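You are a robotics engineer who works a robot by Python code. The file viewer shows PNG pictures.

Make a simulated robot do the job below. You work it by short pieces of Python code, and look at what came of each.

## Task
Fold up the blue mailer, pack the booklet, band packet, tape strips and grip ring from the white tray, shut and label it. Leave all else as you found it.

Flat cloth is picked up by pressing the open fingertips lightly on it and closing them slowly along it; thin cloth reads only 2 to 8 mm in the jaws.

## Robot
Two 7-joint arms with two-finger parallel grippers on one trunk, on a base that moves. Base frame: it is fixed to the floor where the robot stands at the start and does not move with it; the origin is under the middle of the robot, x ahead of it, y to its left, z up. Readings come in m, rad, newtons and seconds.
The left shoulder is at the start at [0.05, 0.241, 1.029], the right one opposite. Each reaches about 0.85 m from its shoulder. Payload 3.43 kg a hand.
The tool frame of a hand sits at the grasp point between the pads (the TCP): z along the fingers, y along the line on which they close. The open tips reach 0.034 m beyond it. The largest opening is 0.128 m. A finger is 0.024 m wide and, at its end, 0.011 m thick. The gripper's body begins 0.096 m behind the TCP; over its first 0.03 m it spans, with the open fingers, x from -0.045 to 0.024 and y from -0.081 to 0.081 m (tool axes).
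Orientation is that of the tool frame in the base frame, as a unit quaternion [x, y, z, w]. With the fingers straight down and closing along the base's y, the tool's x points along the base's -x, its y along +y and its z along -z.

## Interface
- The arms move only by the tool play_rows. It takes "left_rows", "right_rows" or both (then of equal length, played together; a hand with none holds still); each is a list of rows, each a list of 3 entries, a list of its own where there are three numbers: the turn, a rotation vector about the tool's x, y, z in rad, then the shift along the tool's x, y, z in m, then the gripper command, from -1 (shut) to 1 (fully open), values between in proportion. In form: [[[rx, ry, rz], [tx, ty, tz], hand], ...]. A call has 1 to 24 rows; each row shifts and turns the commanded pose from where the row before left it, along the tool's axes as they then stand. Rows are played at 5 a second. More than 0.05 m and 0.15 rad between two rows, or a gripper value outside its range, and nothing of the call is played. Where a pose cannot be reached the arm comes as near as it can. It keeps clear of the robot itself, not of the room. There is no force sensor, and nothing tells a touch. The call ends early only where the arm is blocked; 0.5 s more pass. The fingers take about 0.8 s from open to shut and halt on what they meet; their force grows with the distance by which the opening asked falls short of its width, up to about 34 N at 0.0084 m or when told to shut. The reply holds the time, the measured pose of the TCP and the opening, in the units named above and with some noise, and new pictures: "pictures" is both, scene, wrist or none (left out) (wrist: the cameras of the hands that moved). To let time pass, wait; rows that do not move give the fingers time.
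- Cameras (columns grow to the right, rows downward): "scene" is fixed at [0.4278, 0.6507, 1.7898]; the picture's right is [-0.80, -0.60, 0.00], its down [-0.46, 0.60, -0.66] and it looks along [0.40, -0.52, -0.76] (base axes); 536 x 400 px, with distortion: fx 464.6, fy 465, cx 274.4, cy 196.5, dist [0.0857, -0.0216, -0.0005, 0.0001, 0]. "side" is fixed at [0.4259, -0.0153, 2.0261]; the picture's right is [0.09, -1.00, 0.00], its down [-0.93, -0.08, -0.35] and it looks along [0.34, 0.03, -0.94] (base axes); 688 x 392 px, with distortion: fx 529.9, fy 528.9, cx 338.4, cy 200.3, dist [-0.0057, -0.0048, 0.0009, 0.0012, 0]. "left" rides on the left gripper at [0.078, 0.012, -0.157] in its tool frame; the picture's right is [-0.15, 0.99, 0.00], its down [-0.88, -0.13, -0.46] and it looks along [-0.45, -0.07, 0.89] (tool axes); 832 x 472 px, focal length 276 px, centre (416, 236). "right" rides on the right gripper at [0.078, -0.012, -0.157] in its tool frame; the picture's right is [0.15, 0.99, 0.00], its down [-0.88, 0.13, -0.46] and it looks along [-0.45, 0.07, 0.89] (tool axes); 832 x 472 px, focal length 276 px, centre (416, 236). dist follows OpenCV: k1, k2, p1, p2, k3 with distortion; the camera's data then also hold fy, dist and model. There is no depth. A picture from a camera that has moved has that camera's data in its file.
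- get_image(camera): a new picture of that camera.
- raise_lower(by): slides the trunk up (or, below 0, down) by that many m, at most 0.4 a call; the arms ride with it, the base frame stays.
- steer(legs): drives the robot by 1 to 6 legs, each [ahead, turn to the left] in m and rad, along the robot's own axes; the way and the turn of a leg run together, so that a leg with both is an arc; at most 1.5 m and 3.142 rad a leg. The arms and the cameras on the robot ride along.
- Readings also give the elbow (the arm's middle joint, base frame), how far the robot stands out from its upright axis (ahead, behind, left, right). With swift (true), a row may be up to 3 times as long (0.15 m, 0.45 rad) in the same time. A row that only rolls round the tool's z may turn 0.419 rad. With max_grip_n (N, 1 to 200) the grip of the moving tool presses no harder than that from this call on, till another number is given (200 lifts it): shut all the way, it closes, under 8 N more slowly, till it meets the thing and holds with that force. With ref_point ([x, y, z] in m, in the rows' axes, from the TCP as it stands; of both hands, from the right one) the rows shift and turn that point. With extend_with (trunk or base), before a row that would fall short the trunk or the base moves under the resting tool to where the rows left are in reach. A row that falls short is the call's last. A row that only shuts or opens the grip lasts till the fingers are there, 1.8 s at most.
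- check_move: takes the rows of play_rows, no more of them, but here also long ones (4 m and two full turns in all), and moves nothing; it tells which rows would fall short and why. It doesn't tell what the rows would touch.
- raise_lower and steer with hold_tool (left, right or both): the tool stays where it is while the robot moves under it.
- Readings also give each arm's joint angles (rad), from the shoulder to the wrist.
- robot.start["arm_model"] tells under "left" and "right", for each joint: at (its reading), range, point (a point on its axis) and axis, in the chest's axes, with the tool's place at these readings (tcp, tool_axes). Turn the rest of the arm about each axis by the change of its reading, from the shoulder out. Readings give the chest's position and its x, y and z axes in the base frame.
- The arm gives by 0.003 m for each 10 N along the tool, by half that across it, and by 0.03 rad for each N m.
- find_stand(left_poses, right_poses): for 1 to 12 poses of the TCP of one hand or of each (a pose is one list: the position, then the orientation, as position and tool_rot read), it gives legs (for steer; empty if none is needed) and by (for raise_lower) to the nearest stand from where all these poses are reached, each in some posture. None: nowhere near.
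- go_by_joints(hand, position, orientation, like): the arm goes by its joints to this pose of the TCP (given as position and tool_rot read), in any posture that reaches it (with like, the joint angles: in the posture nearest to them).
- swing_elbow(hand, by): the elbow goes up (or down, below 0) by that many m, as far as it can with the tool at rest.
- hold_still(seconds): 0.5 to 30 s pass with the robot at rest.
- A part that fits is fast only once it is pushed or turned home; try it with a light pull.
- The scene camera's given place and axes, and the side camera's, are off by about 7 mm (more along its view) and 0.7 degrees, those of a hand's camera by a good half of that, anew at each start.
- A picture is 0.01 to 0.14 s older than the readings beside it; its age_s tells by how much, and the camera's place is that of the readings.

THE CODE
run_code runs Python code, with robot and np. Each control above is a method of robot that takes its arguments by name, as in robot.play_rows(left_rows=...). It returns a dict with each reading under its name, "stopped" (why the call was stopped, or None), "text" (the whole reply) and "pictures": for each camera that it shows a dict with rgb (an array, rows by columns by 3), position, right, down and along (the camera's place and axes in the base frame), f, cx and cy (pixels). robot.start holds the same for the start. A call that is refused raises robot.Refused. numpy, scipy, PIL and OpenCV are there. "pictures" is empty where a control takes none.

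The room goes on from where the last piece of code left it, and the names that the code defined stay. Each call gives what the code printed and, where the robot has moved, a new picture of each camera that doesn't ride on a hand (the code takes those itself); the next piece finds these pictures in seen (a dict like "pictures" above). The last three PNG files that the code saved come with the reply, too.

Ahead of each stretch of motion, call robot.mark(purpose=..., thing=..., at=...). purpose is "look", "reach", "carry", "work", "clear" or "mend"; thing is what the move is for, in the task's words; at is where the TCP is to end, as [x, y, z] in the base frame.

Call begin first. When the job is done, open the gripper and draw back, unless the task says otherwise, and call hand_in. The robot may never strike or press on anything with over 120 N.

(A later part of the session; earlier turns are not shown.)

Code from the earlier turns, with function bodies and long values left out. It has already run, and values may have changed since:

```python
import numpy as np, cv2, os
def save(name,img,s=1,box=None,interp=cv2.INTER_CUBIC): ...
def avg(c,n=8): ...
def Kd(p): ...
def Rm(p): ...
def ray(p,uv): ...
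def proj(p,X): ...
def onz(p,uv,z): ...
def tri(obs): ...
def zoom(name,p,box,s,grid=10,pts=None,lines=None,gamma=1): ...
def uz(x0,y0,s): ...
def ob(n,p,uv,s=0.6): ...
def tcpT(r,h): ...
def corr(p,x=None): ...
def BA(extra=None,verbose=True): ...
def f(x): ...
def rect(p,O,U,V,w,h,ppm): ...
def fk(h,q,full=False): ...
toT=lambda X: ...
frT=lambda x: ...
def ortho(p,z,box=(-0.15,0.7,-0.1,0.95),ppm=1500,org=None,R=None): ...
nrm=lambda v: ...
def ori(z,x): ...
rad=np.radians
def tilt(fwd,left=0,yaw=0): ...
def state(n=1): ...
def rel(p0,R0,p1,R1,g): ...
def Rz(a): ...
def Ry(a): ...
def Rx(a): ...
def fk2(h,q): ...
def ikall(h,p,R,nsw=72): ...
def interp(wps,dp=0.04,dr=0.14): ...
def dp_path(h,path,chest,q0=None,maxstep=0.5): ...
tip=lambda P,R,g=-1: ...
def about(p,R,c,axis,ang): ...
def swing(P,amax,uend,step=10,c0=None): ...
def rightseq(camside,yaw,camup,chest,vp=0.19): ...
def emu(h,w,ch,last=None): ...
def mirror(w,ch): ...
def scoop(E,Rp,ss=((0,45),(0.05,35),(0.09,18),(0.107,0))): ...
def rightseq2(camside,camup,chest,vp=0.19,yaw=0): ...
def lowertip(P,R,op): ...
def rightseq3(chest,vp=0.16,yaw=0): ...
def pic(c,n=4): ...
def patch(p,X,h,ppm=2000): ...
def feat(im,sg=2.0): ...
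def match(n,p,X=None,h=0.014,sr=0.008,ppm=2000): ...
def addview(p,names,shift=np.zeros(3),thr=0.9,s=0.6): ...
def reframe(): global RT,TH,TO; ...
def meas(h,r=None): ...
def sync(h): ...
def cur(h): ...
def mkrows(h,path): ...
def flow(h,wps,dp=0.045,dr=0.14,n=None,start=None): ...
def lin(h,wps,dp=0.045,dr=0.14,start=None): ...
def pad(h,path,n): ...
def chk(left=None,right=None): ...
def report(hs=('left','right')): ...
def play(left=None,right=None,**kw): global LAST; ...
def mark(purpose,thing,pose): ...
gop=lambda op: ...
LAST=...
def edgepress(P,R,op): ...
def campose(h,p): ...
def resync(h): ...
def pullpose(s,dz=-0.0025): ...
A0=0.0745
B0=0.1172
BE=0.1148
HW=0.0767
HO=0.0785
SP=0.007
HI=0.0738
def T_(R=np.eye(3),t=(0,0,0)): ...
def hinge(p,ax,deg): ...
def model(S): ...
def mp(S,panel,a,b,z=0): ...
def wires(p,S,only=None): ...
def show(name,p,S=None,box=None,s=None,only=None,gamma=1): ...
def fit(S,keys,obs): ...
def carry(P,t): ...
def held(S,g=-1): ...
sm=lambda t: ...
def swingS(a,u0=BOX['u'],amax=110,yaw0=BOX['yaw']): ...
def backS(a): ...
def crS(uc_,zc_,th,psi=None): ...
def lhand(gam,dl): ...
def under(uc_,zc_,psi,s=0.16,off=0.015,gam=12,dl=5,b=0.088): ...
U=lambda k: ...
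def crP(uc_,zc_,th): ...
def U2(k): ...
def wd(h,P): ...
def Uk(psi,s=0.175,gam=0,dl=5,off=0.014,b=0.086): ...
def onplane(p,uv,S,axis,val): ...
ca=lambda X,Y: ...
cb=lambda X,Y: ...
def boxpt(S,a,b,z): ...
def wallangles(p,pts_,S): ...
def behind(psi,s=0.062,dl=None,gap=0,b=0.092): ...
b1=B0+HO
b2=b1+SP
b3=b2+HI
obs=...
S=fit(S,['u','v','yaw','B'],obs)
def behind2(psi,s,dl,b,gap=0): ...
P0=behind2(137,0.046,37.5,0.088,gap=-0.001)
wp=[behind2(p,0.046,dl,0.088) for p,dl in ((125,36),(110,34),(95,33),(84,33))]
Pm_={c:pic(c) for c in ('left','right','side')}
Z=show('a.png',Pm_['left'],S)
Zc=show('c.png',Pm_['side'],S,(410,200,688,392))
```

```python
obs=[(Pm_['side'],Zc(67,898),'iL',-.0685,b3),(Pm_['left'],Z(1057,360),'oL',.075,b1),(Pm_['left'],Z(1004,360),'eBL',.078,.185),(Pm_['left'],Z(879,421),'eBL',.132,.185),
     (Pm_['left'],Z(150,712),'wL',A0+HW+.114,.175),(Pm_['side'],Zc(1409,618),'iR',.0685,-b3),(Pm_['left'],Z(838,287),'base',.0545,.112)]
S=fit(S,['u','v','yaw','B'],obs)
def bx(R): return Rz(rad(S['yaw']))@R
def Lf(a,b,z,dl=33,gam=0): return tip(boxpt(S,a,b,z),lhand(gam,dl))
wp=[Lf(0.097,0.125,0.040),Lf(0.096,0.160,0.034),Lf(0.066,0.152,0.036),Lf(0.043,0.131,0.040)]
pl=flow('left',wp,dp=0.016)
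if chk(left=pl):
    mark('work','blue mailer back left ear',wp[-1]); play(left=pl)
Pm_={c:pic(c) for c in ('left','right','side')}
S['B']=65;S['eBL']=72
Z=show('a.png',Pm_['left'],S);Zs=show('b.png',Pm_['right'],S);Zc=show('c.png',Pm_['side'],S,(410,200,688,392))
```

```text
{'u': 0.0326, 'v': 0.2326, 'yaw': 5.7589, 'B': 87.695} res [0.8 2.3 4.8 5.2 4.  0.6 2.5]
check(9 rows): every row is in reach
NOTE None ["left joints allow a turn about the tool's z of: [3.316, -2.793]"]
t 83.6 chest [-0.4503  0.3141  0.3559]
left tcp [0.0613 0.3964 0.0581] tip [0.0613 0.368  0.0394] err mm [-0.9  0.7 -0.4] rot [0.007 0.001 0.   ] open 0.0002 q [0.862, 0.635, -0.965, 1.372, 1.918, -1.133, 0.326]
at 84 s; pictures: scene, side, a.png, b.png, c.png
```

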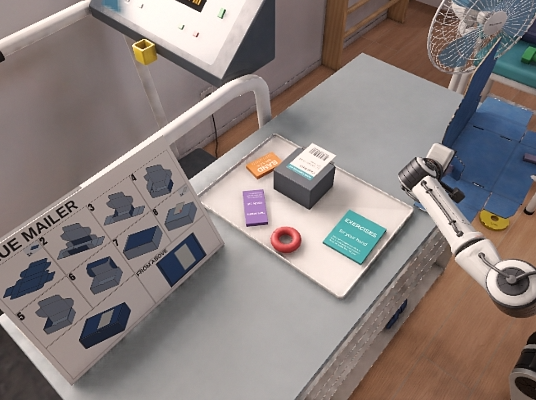

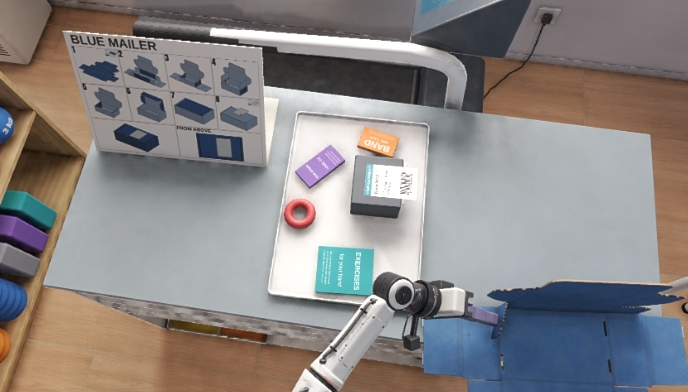

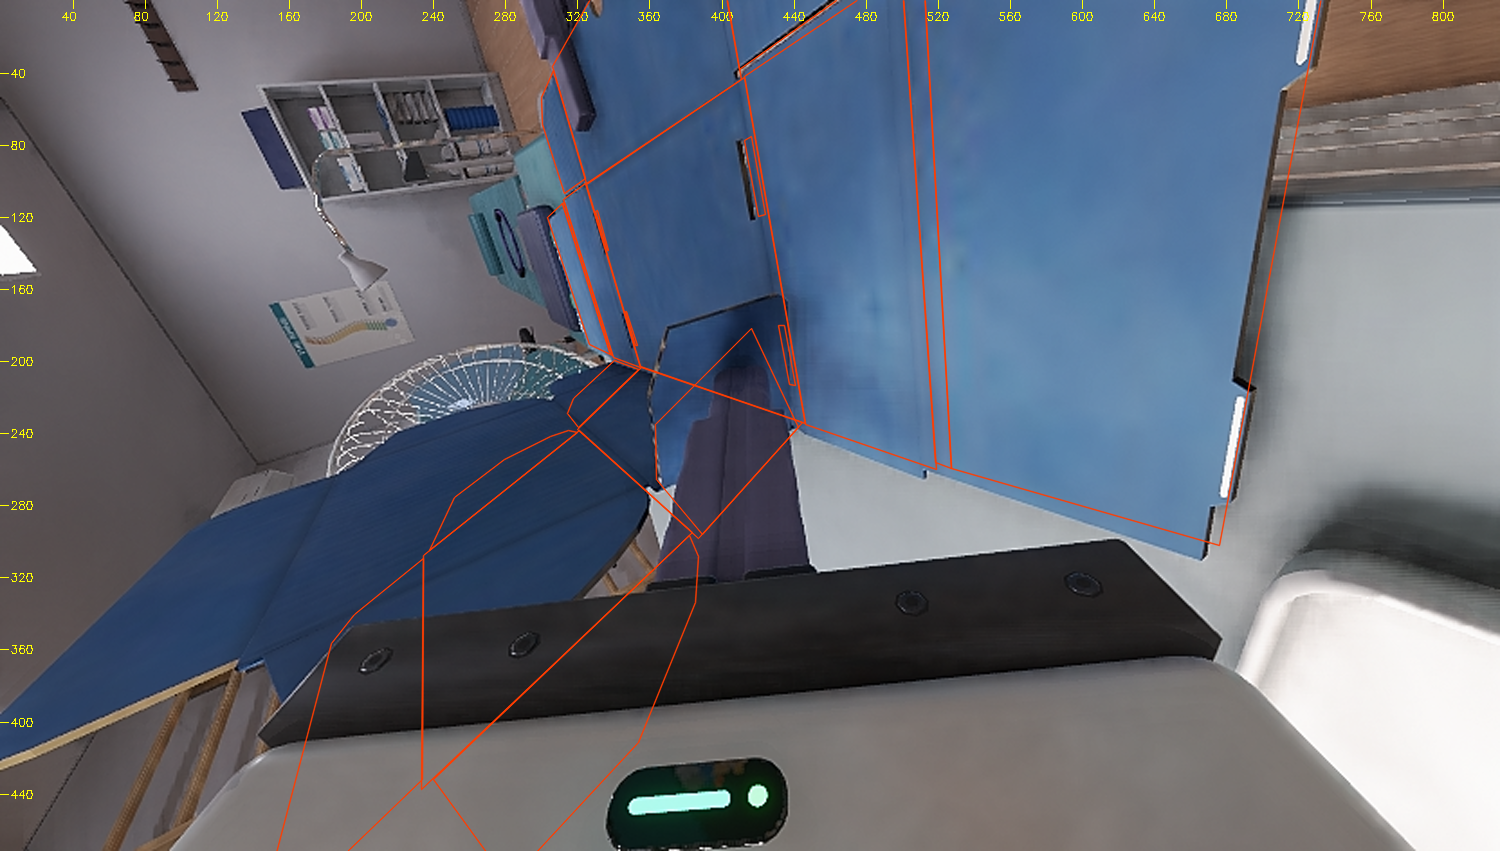

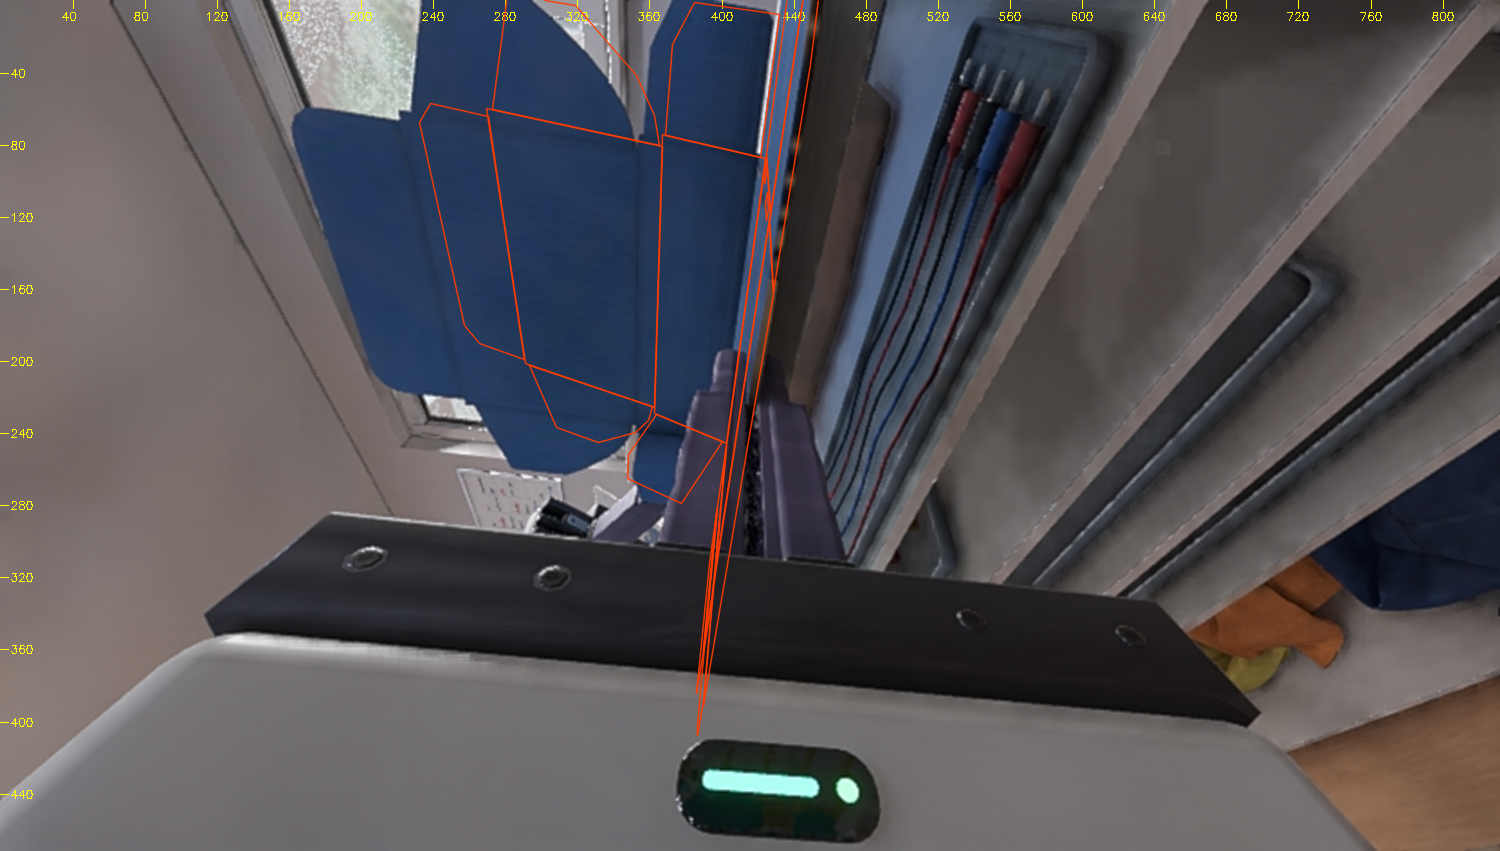

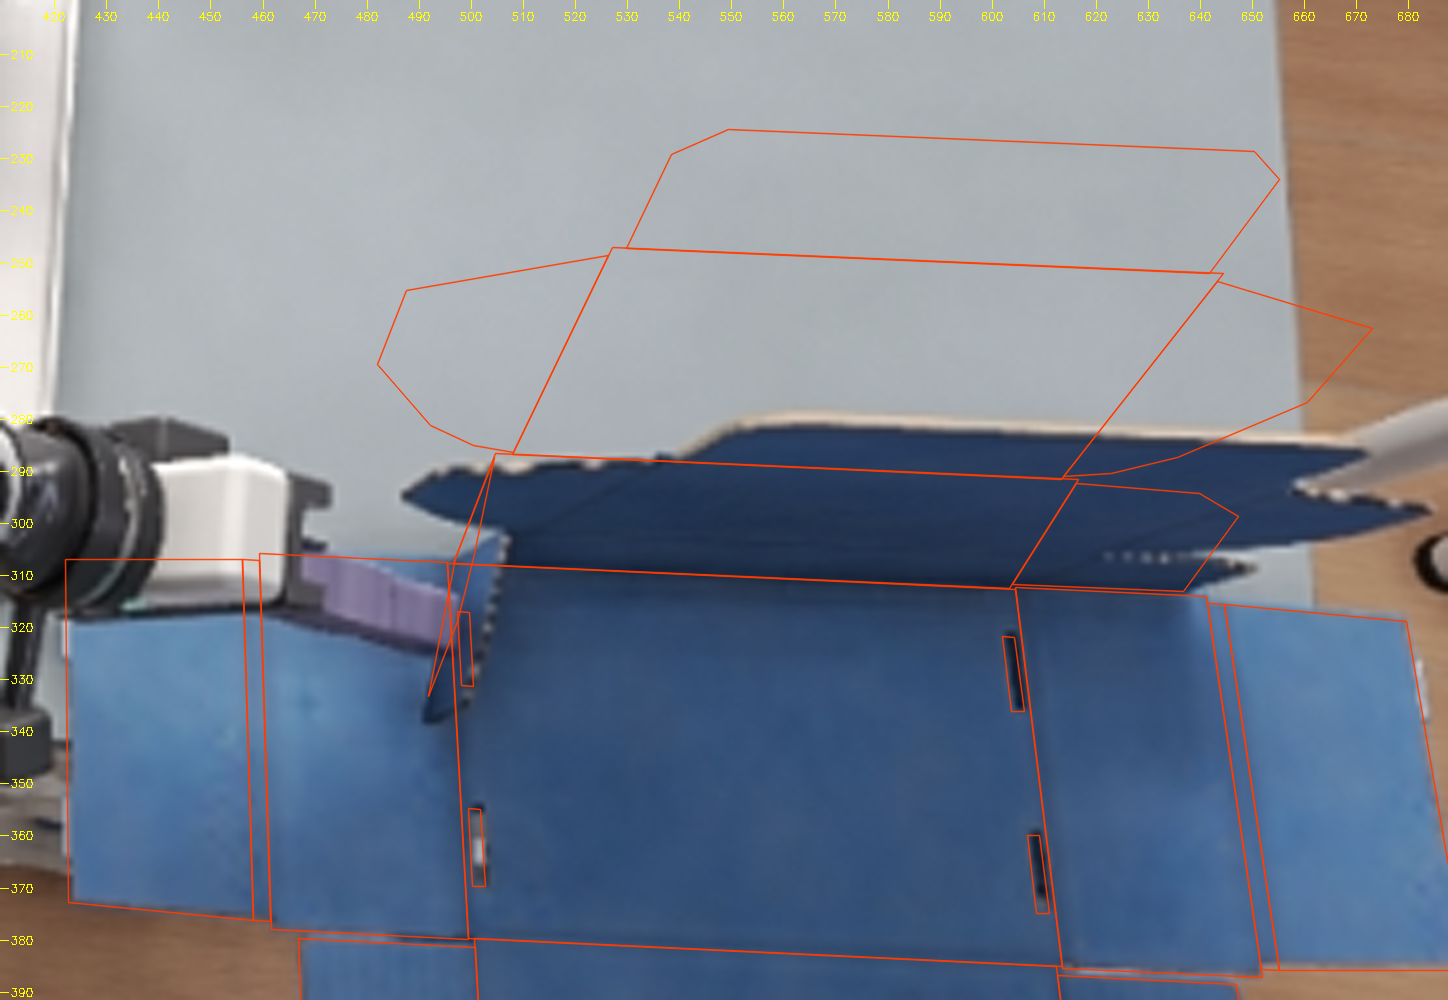

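```python
wp=[Lf(0.032,0.108,0.040,31,8),Lf(0.029,0.086,0.040,30,18),Lf(0.040,0.074,0.040,29,26)]
pl=flow('left',wp,dp=0.016)
if chk(left=pl):
    mark('work','blue mailer back left ear',wp[-1]); play(left=pl)
Pm_={c:pic(c) for c in ('left','right','side')}
S['B']=85;S['eBL']=145
Z=show('a.png',Pm_['left'],S);Zs=show('b.png',Pm_['right'],S);Zc=show('c.png',Pm_['side'],S,(410,200,688,392))
```

```text
check(5 rows): every row is in reach
NOTE None ["left joints allow a turn about the tool's z of: [6.283, -2.443]"]
t 85.1 chest [-0.4503  0.3142  0.3561]
left tcp [0.0509 0.3358 0.0549] tip [0.0655 0.3097 0.0387] err mm [ 0.5 -0.5 -1.2] rot [0.002 0.001 0.001] open 0.0002 q [0.703, 0.705, -1.08, 1.827, 1.161, -0.531, 1.054]
at 85 s; pictures: scene, side, a.png, b.png, c.png
```

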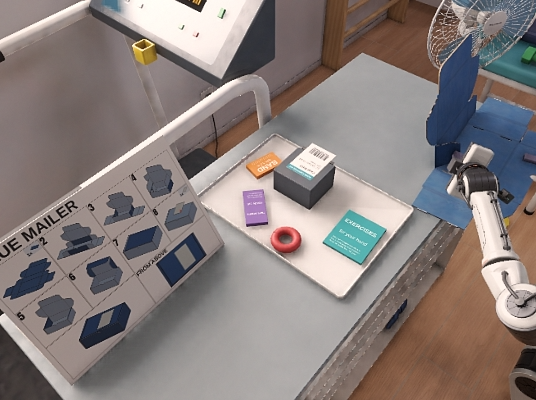

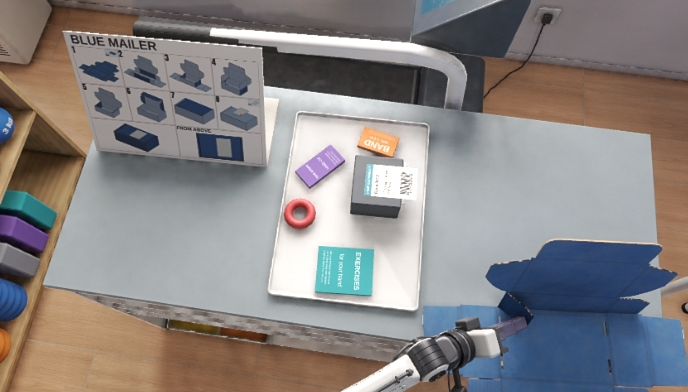

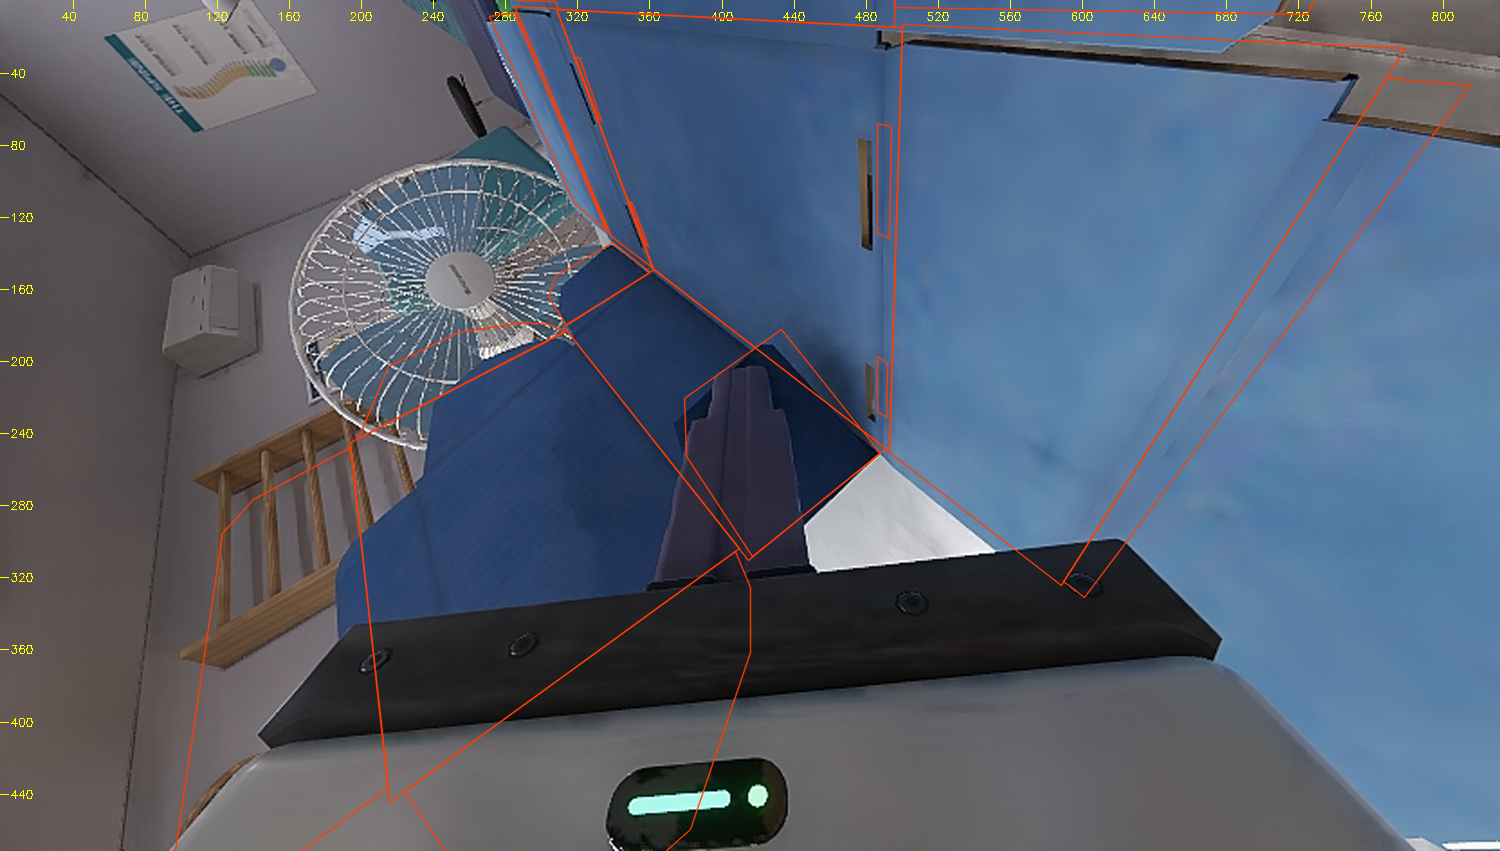

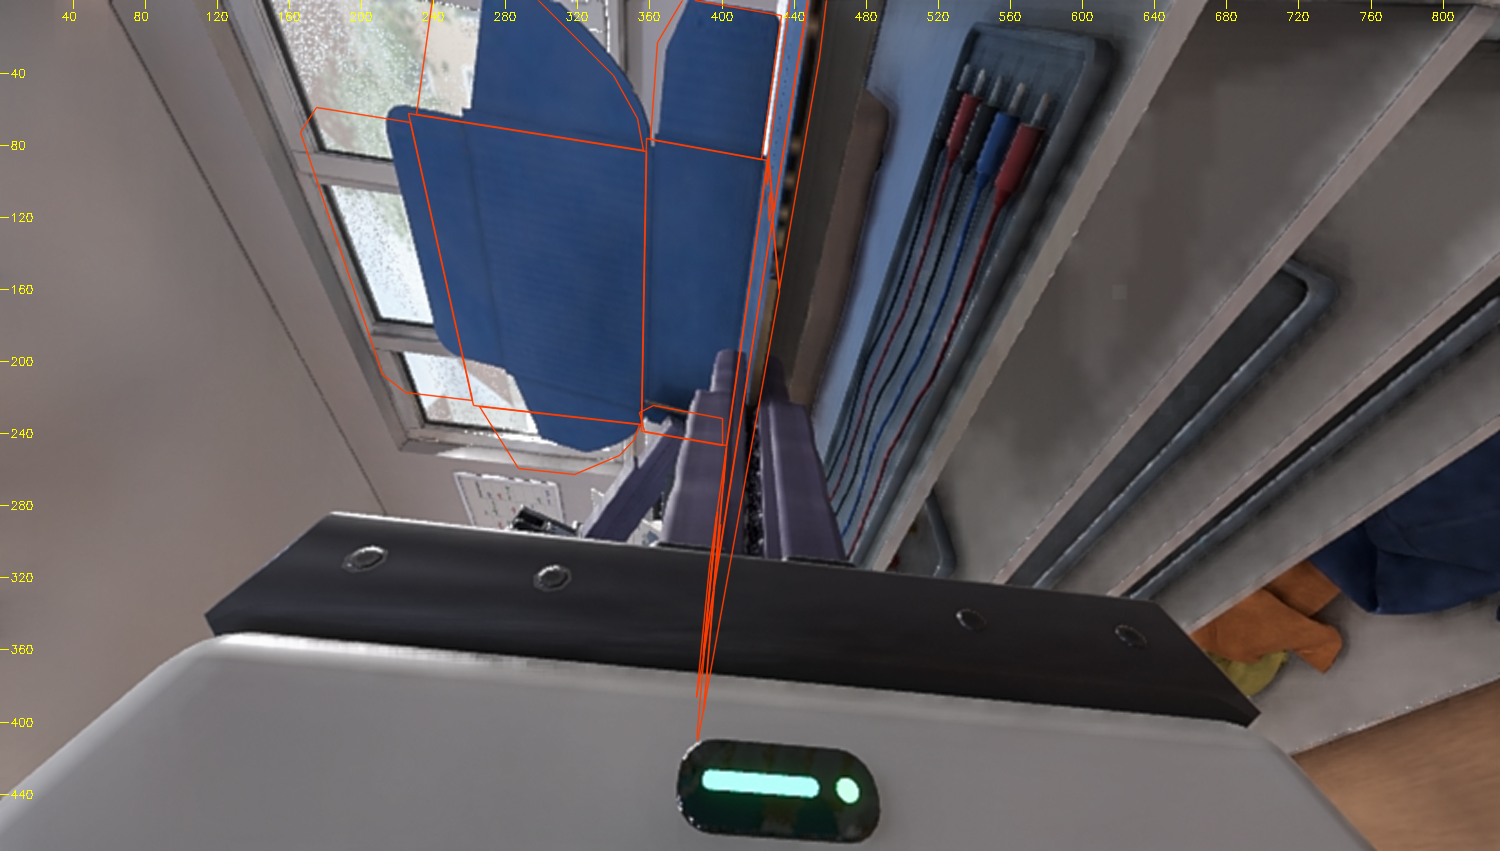

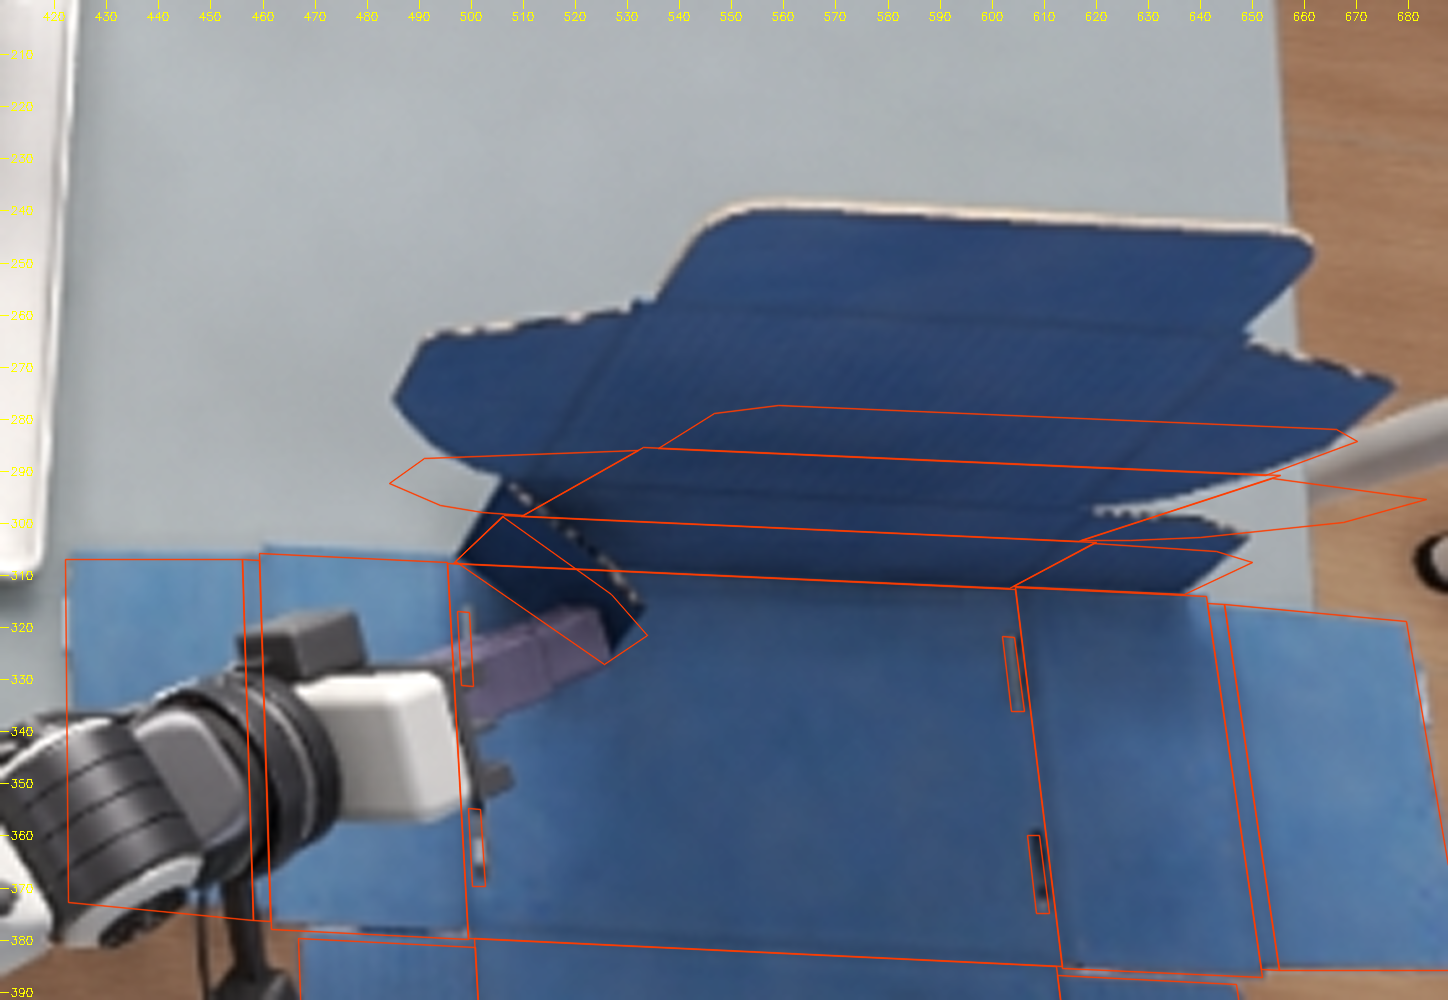

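```python
pL=Pm_['left'];pS=Pm_['side']
obsL=[(pL,Z(1353,78),'oL',-.075,b1),(pL,Z(865,140),'base',-.0545,.112),(pL,Z(867,249),'base',-.0245,.112),(pL,Z(869,364),'base',.0245,.112),(pL,Z(871,421),'base',.0545,.112),
      (pL,Z(880,453),'eBL',.078,BE),(pL,Z(771,345),'eBL',.078,.185),(pL,Z(612,245),'eBR',.078,-.185),(pL,Z(572,64),'base',-.0545,-.112)]
S1=fit(dict(S,B=74),['u','v','yaw','z','eBL','B'],obsL+[(pL,Z(572,345),'B',A0+HW,-BE)])
obsS=[(pS,Zc(1409,618),'iR',.0685,-b3),(pS,Zc(68,903),'iL',-.0685,b3),(pS,Zc(505,478),'B',A0+HW,BE),(pS,Zc(1097,511),'B',A0+HW,-BE),(pS,Zc(644,607),'eBL',.132,.185),(pS,Zc(1395,383),'wR',A0+HW+.114,-.175),(pS,Zc(428,339),'wL',A0+HW+.114,.175),(pS,Zc(260,546),'oL',.075,b1)]
S2=fit(dict(S,B=74),['u','v','yaw','eBL','B','lid'],obsS)
Z=show('a.png',pL,S1)
```

```text
{'u': 0.036, 'v': 0.2308, 'yaw': 6.0078, 'z': 0.0028, 'eBL': 145.9271, 'B': 76.7932} res [0.5 2.2 1.9 1.7 1.  4.4 3.2 1.4 1.4 1.5]
{'u': 0.0338, 'v': 0.2312, 'yaw': 5.5891, 'eBL': 141.558, 'B': 75.1946, 'lid': 0.3234} res [0.4 1.1 0.4 0.8 0.7 0.9 1.7 0.6]
at 85 s; pictures: a.png
```

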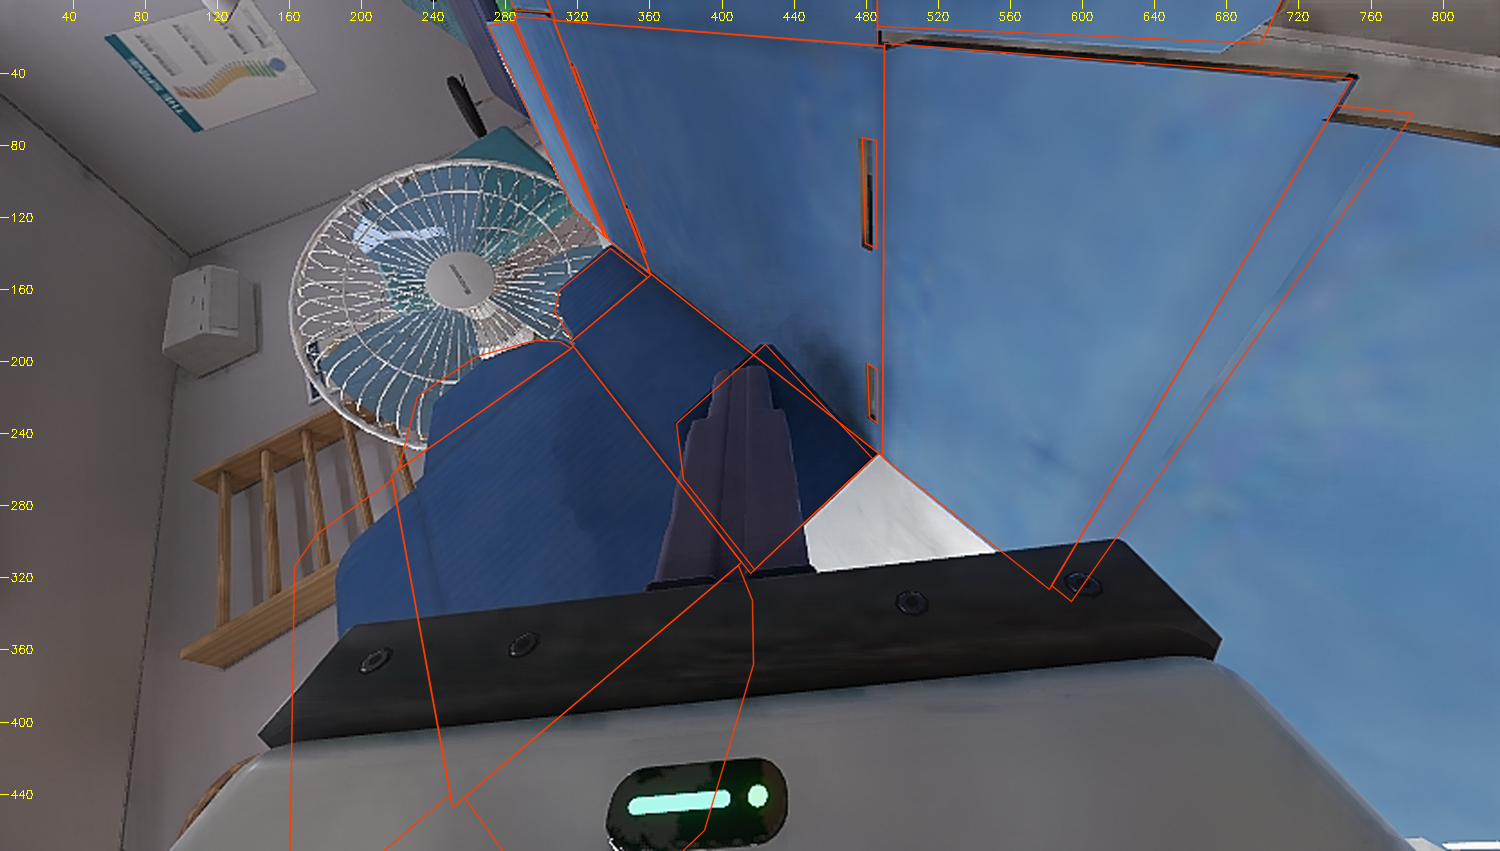

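```python
S.update(u=0.035,v=0.231,yaw=5.8,lid=0.3,flap=0,wL=0)
robot.hold_still(seconds=2)
wp=[Lf(0.026,0.092,0.040,30,22),Lf(0.018,0.135,0.042,31,15),Lf(-0.02,0.21,0.05,33,5)]
pl=flow('left',wp,dp=0.025)
if chk(left=pl):
    mark('clear','blue mailer back left ear',wp[-1]); play(left=pl)
Pm_={c:pic(c) for c in ('left','right','side')}
S['B']=75;S['eBL']=80
Z=show('a.png',Pm_['left'],S);Zs=show('b.png',Pm_['right'],S);Zc=show('c.png',Pm_['side'],S,(410,200,688,392))
```

```text
check(6 rows): every row is in reach
NOTE None ["left joints allow a turn about the tool's z of: [3.316, -3.142]"]
t 88.8 chest [-0.4504  0.3141  0.3558]
left tcp [-0.0105  0.4686  0.0696] tip [-0.0075  0.4402  0.051 ] err mm [-1.4  2.3  1.1] rot [ 0.002 -0.     0.002] open 0.0002 q [0.703, 1.023, -0.949, 1.756, 2.044, -0.953, 0.3]
at 89 s; pictures: scene, side, a.png, b.png, c.png
```

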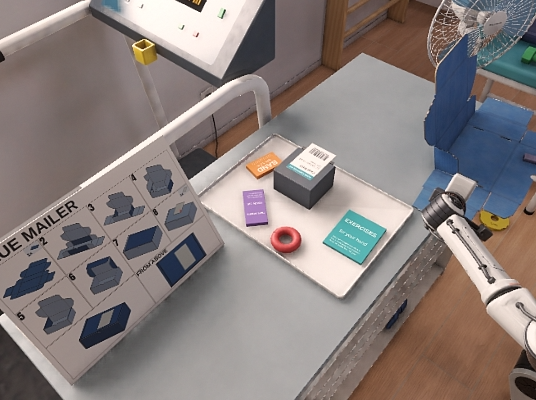

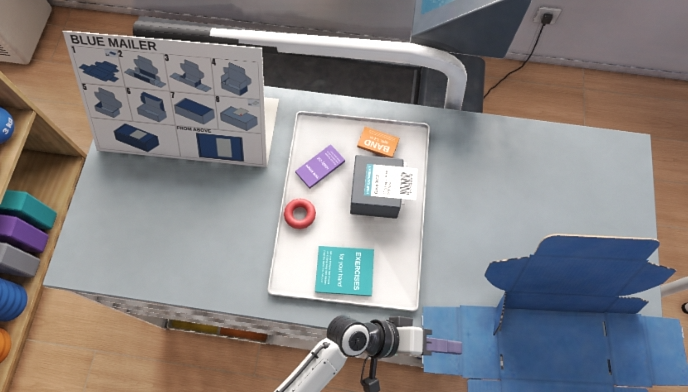

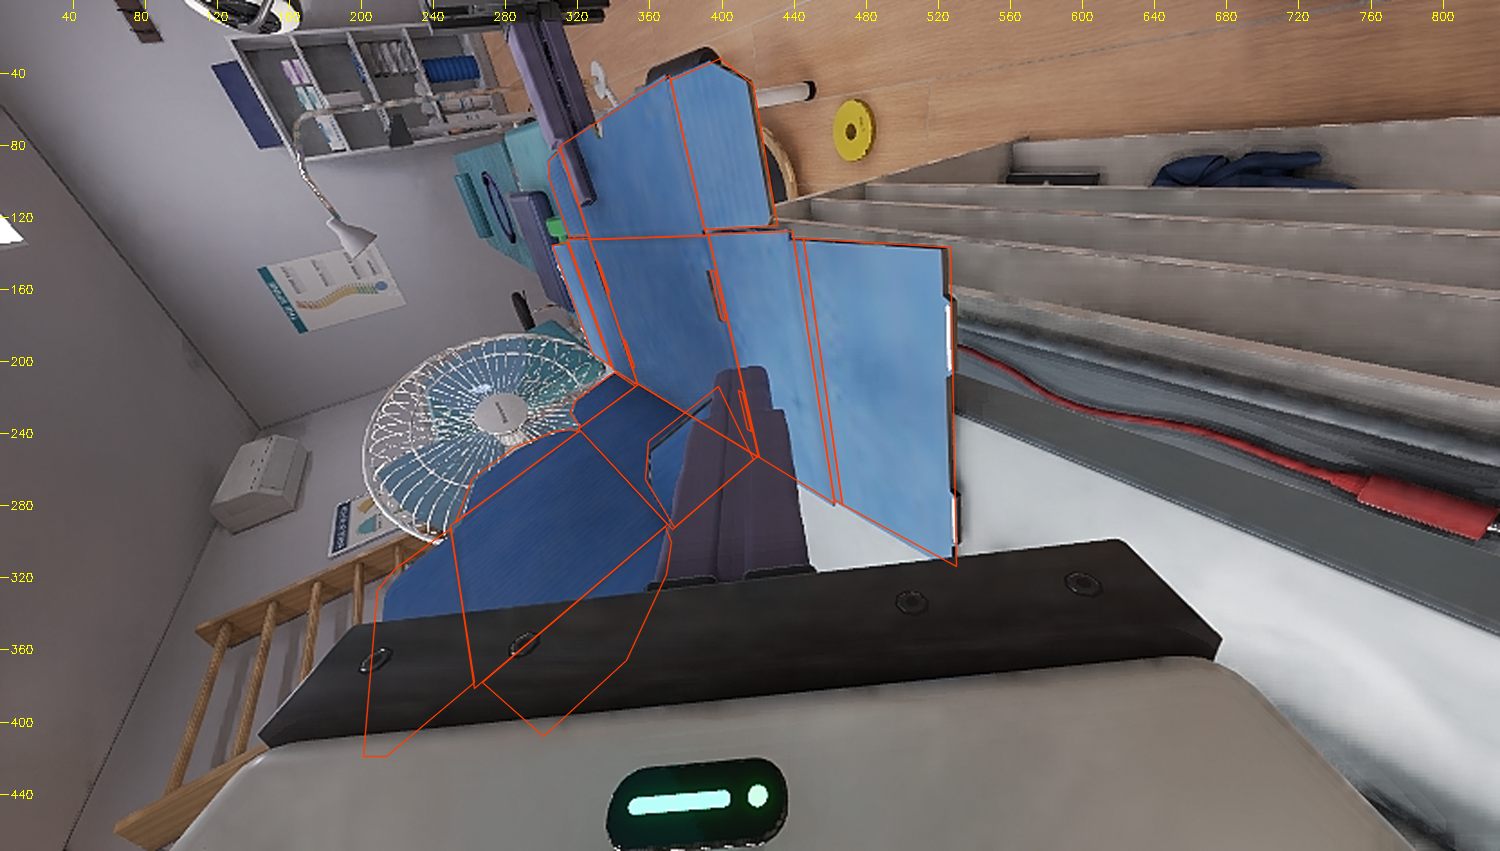

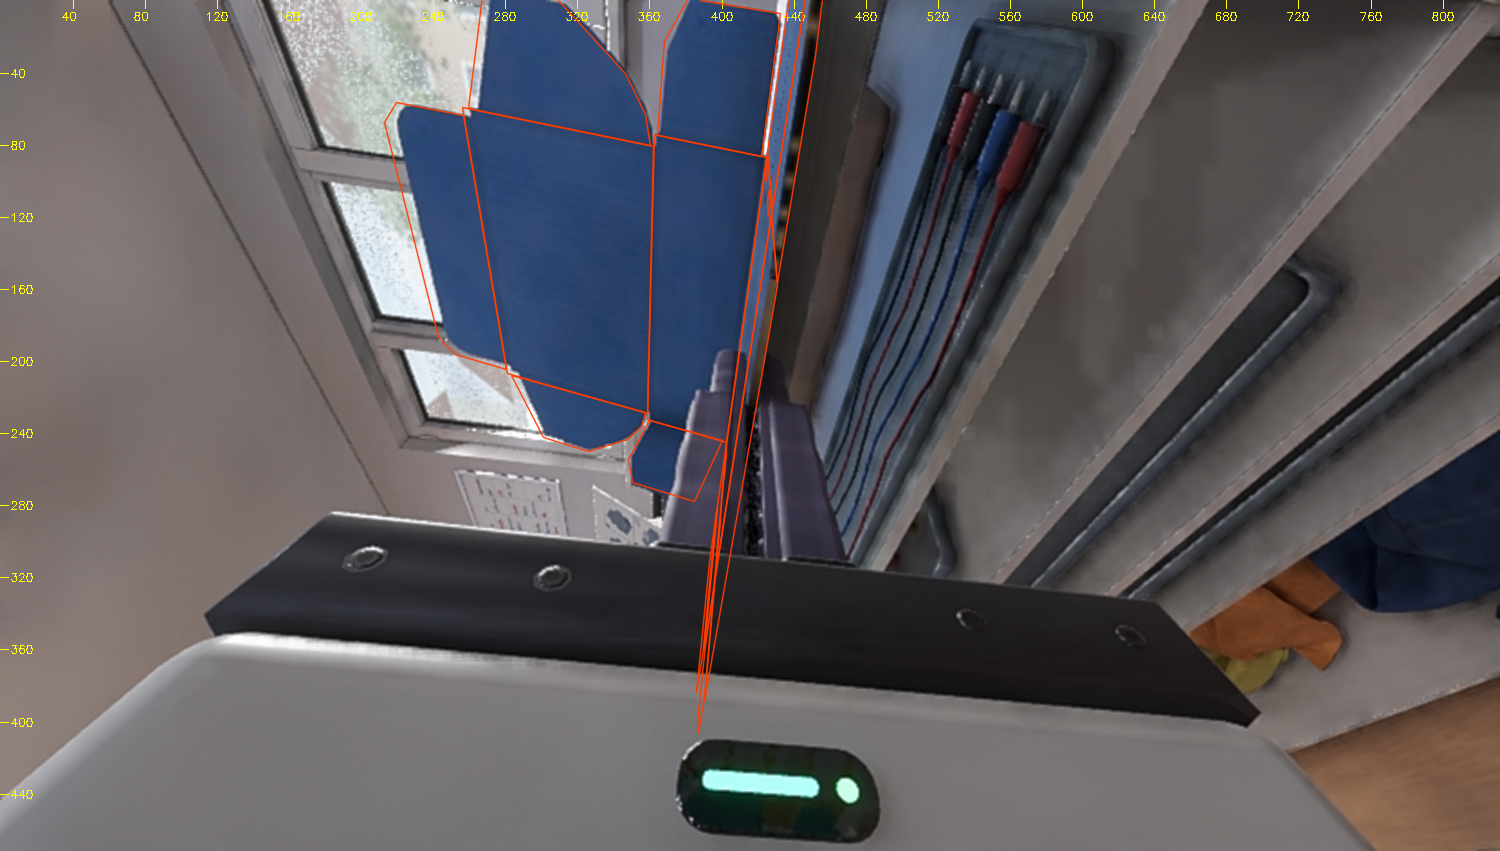

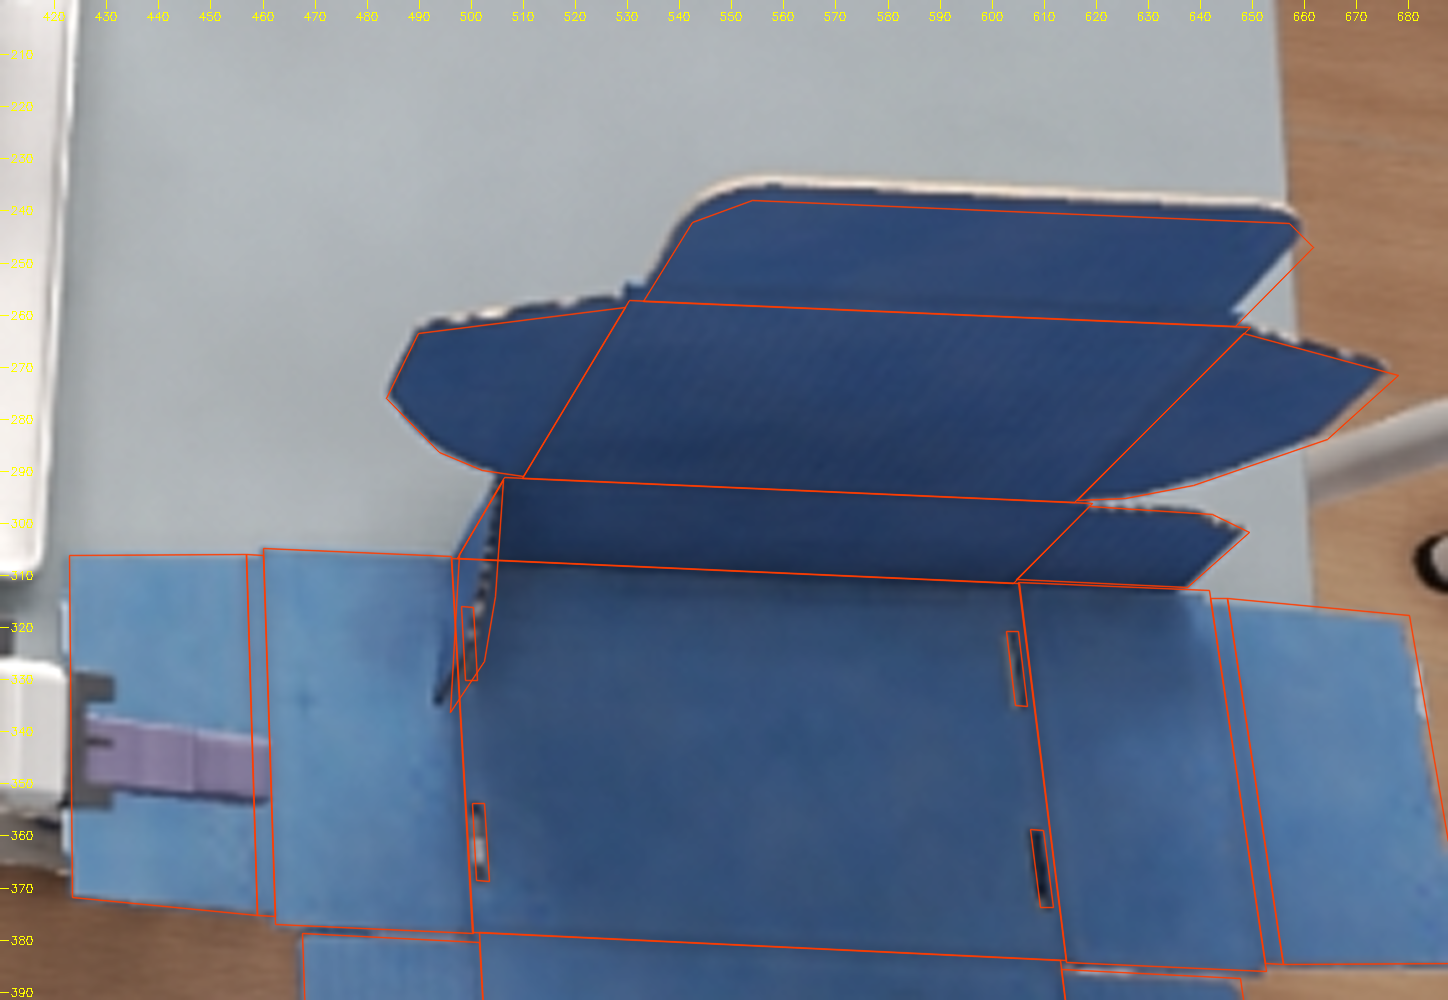

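```python
p0=Pm_['right']; p0s=Pm_['side']
robot.hold_still(seconds=6)
p1=pic('right'); p1s=pic('side')
a=np.hstack([p0['rgb'][20:300,180:440],p1['rgb'][20:300,180:440]])
save('a.png',a,3)
d=np.abs(p0s['rgb'].astype(int)-p1s['rgb']).astype(np.uint8)
save('b.png',np.vstack([p0s['rgb'][220:345,470:688],p1s['rgb'][220:345,470:688],np.clip(d[220:345,470:688].astype(int)*3,0,255).astype(np.uint8)]),3)
```

```text
at 95 s; pictures: scene, side, a.png, b.png
```

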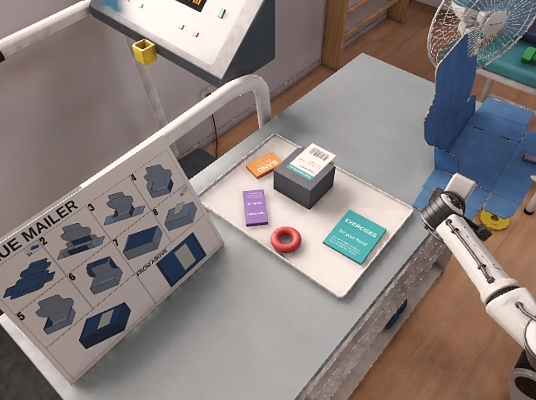

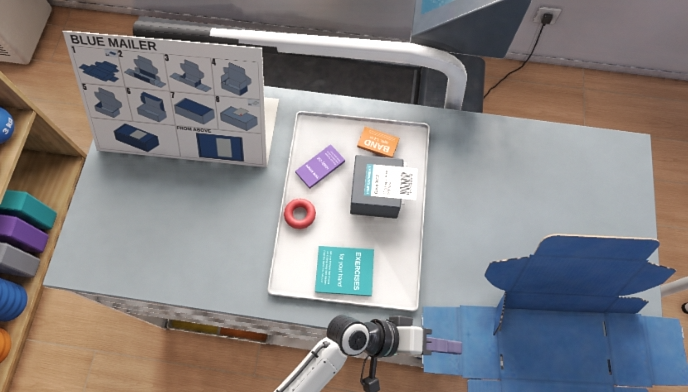

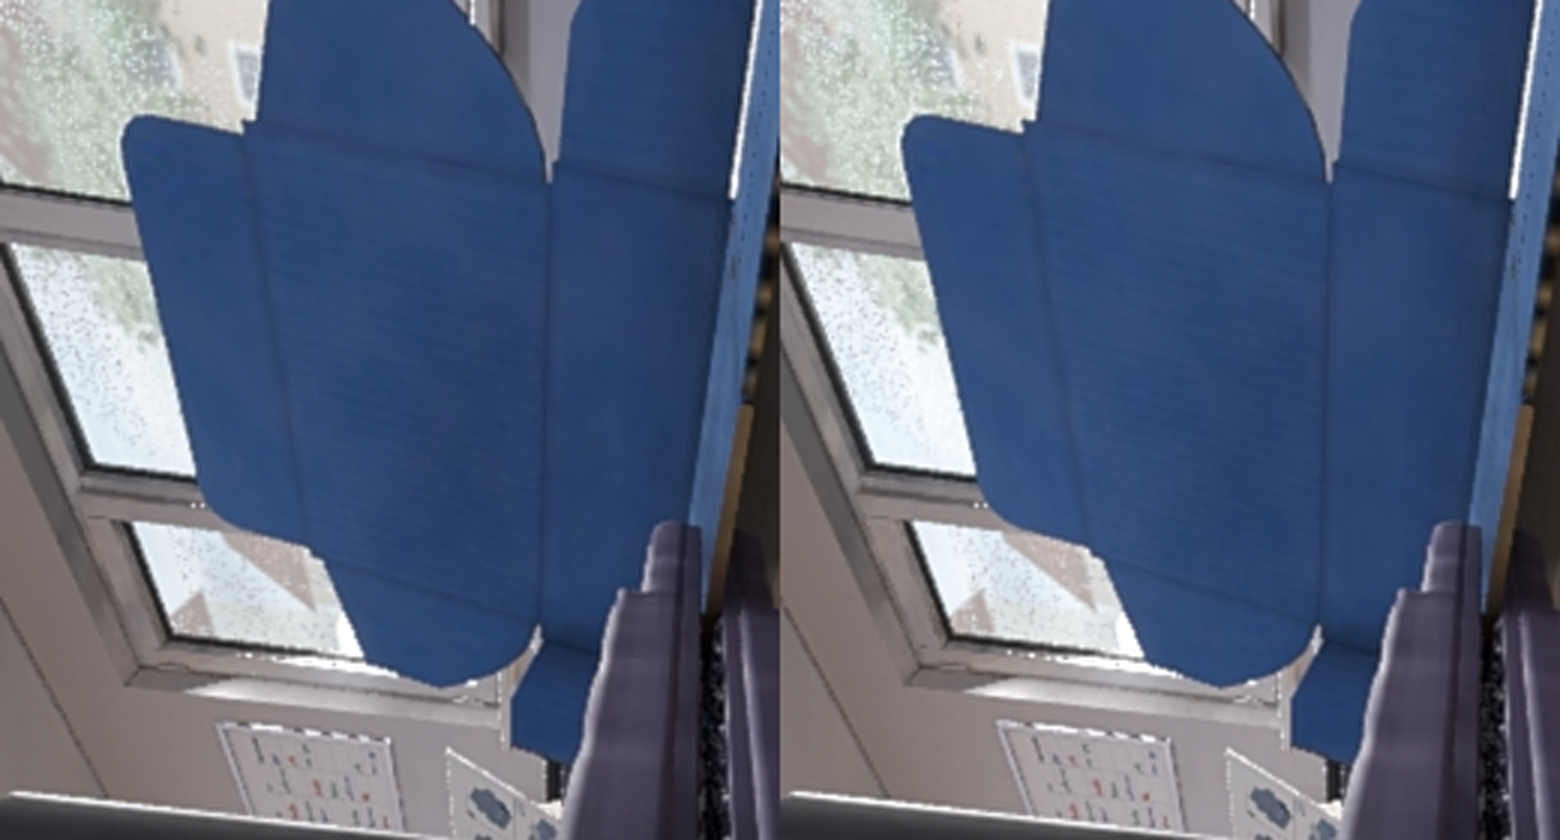

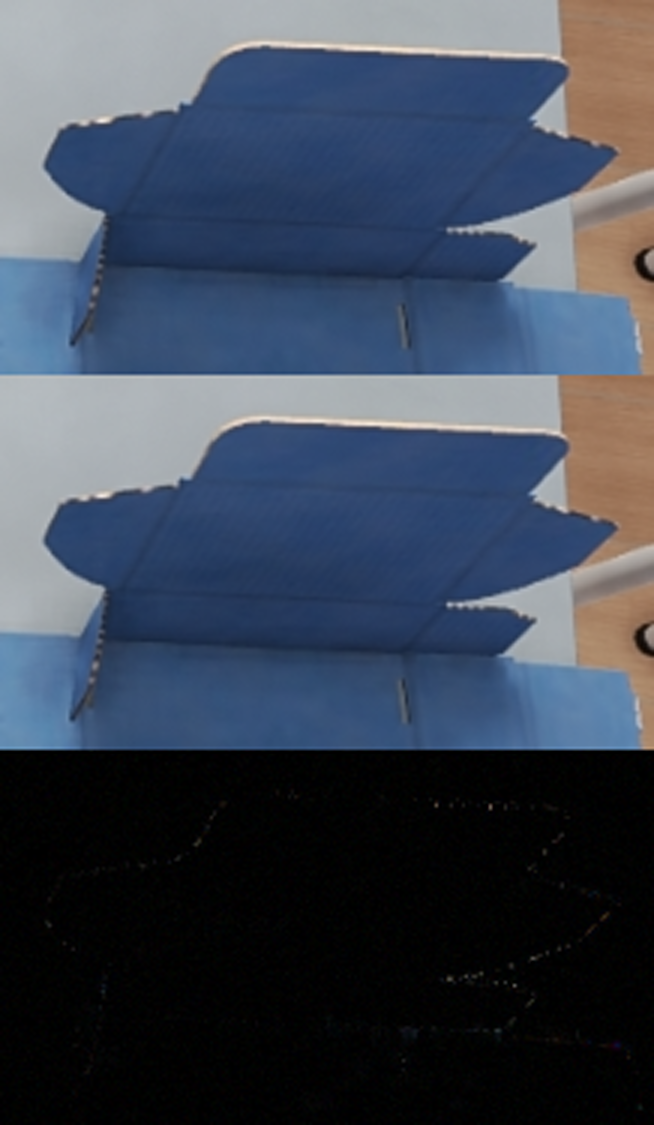

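```python
pL=pic('left',8)
Za=show('a.png',pL,S,(350,20,470,150)); Zb=show('b.png',pL,None,(350,20,470,150)); Zd=show('c.png',pL,None,(400,110,560,320))
```

```text
at 95 s; pictures: a.png, b.png, c.png
```

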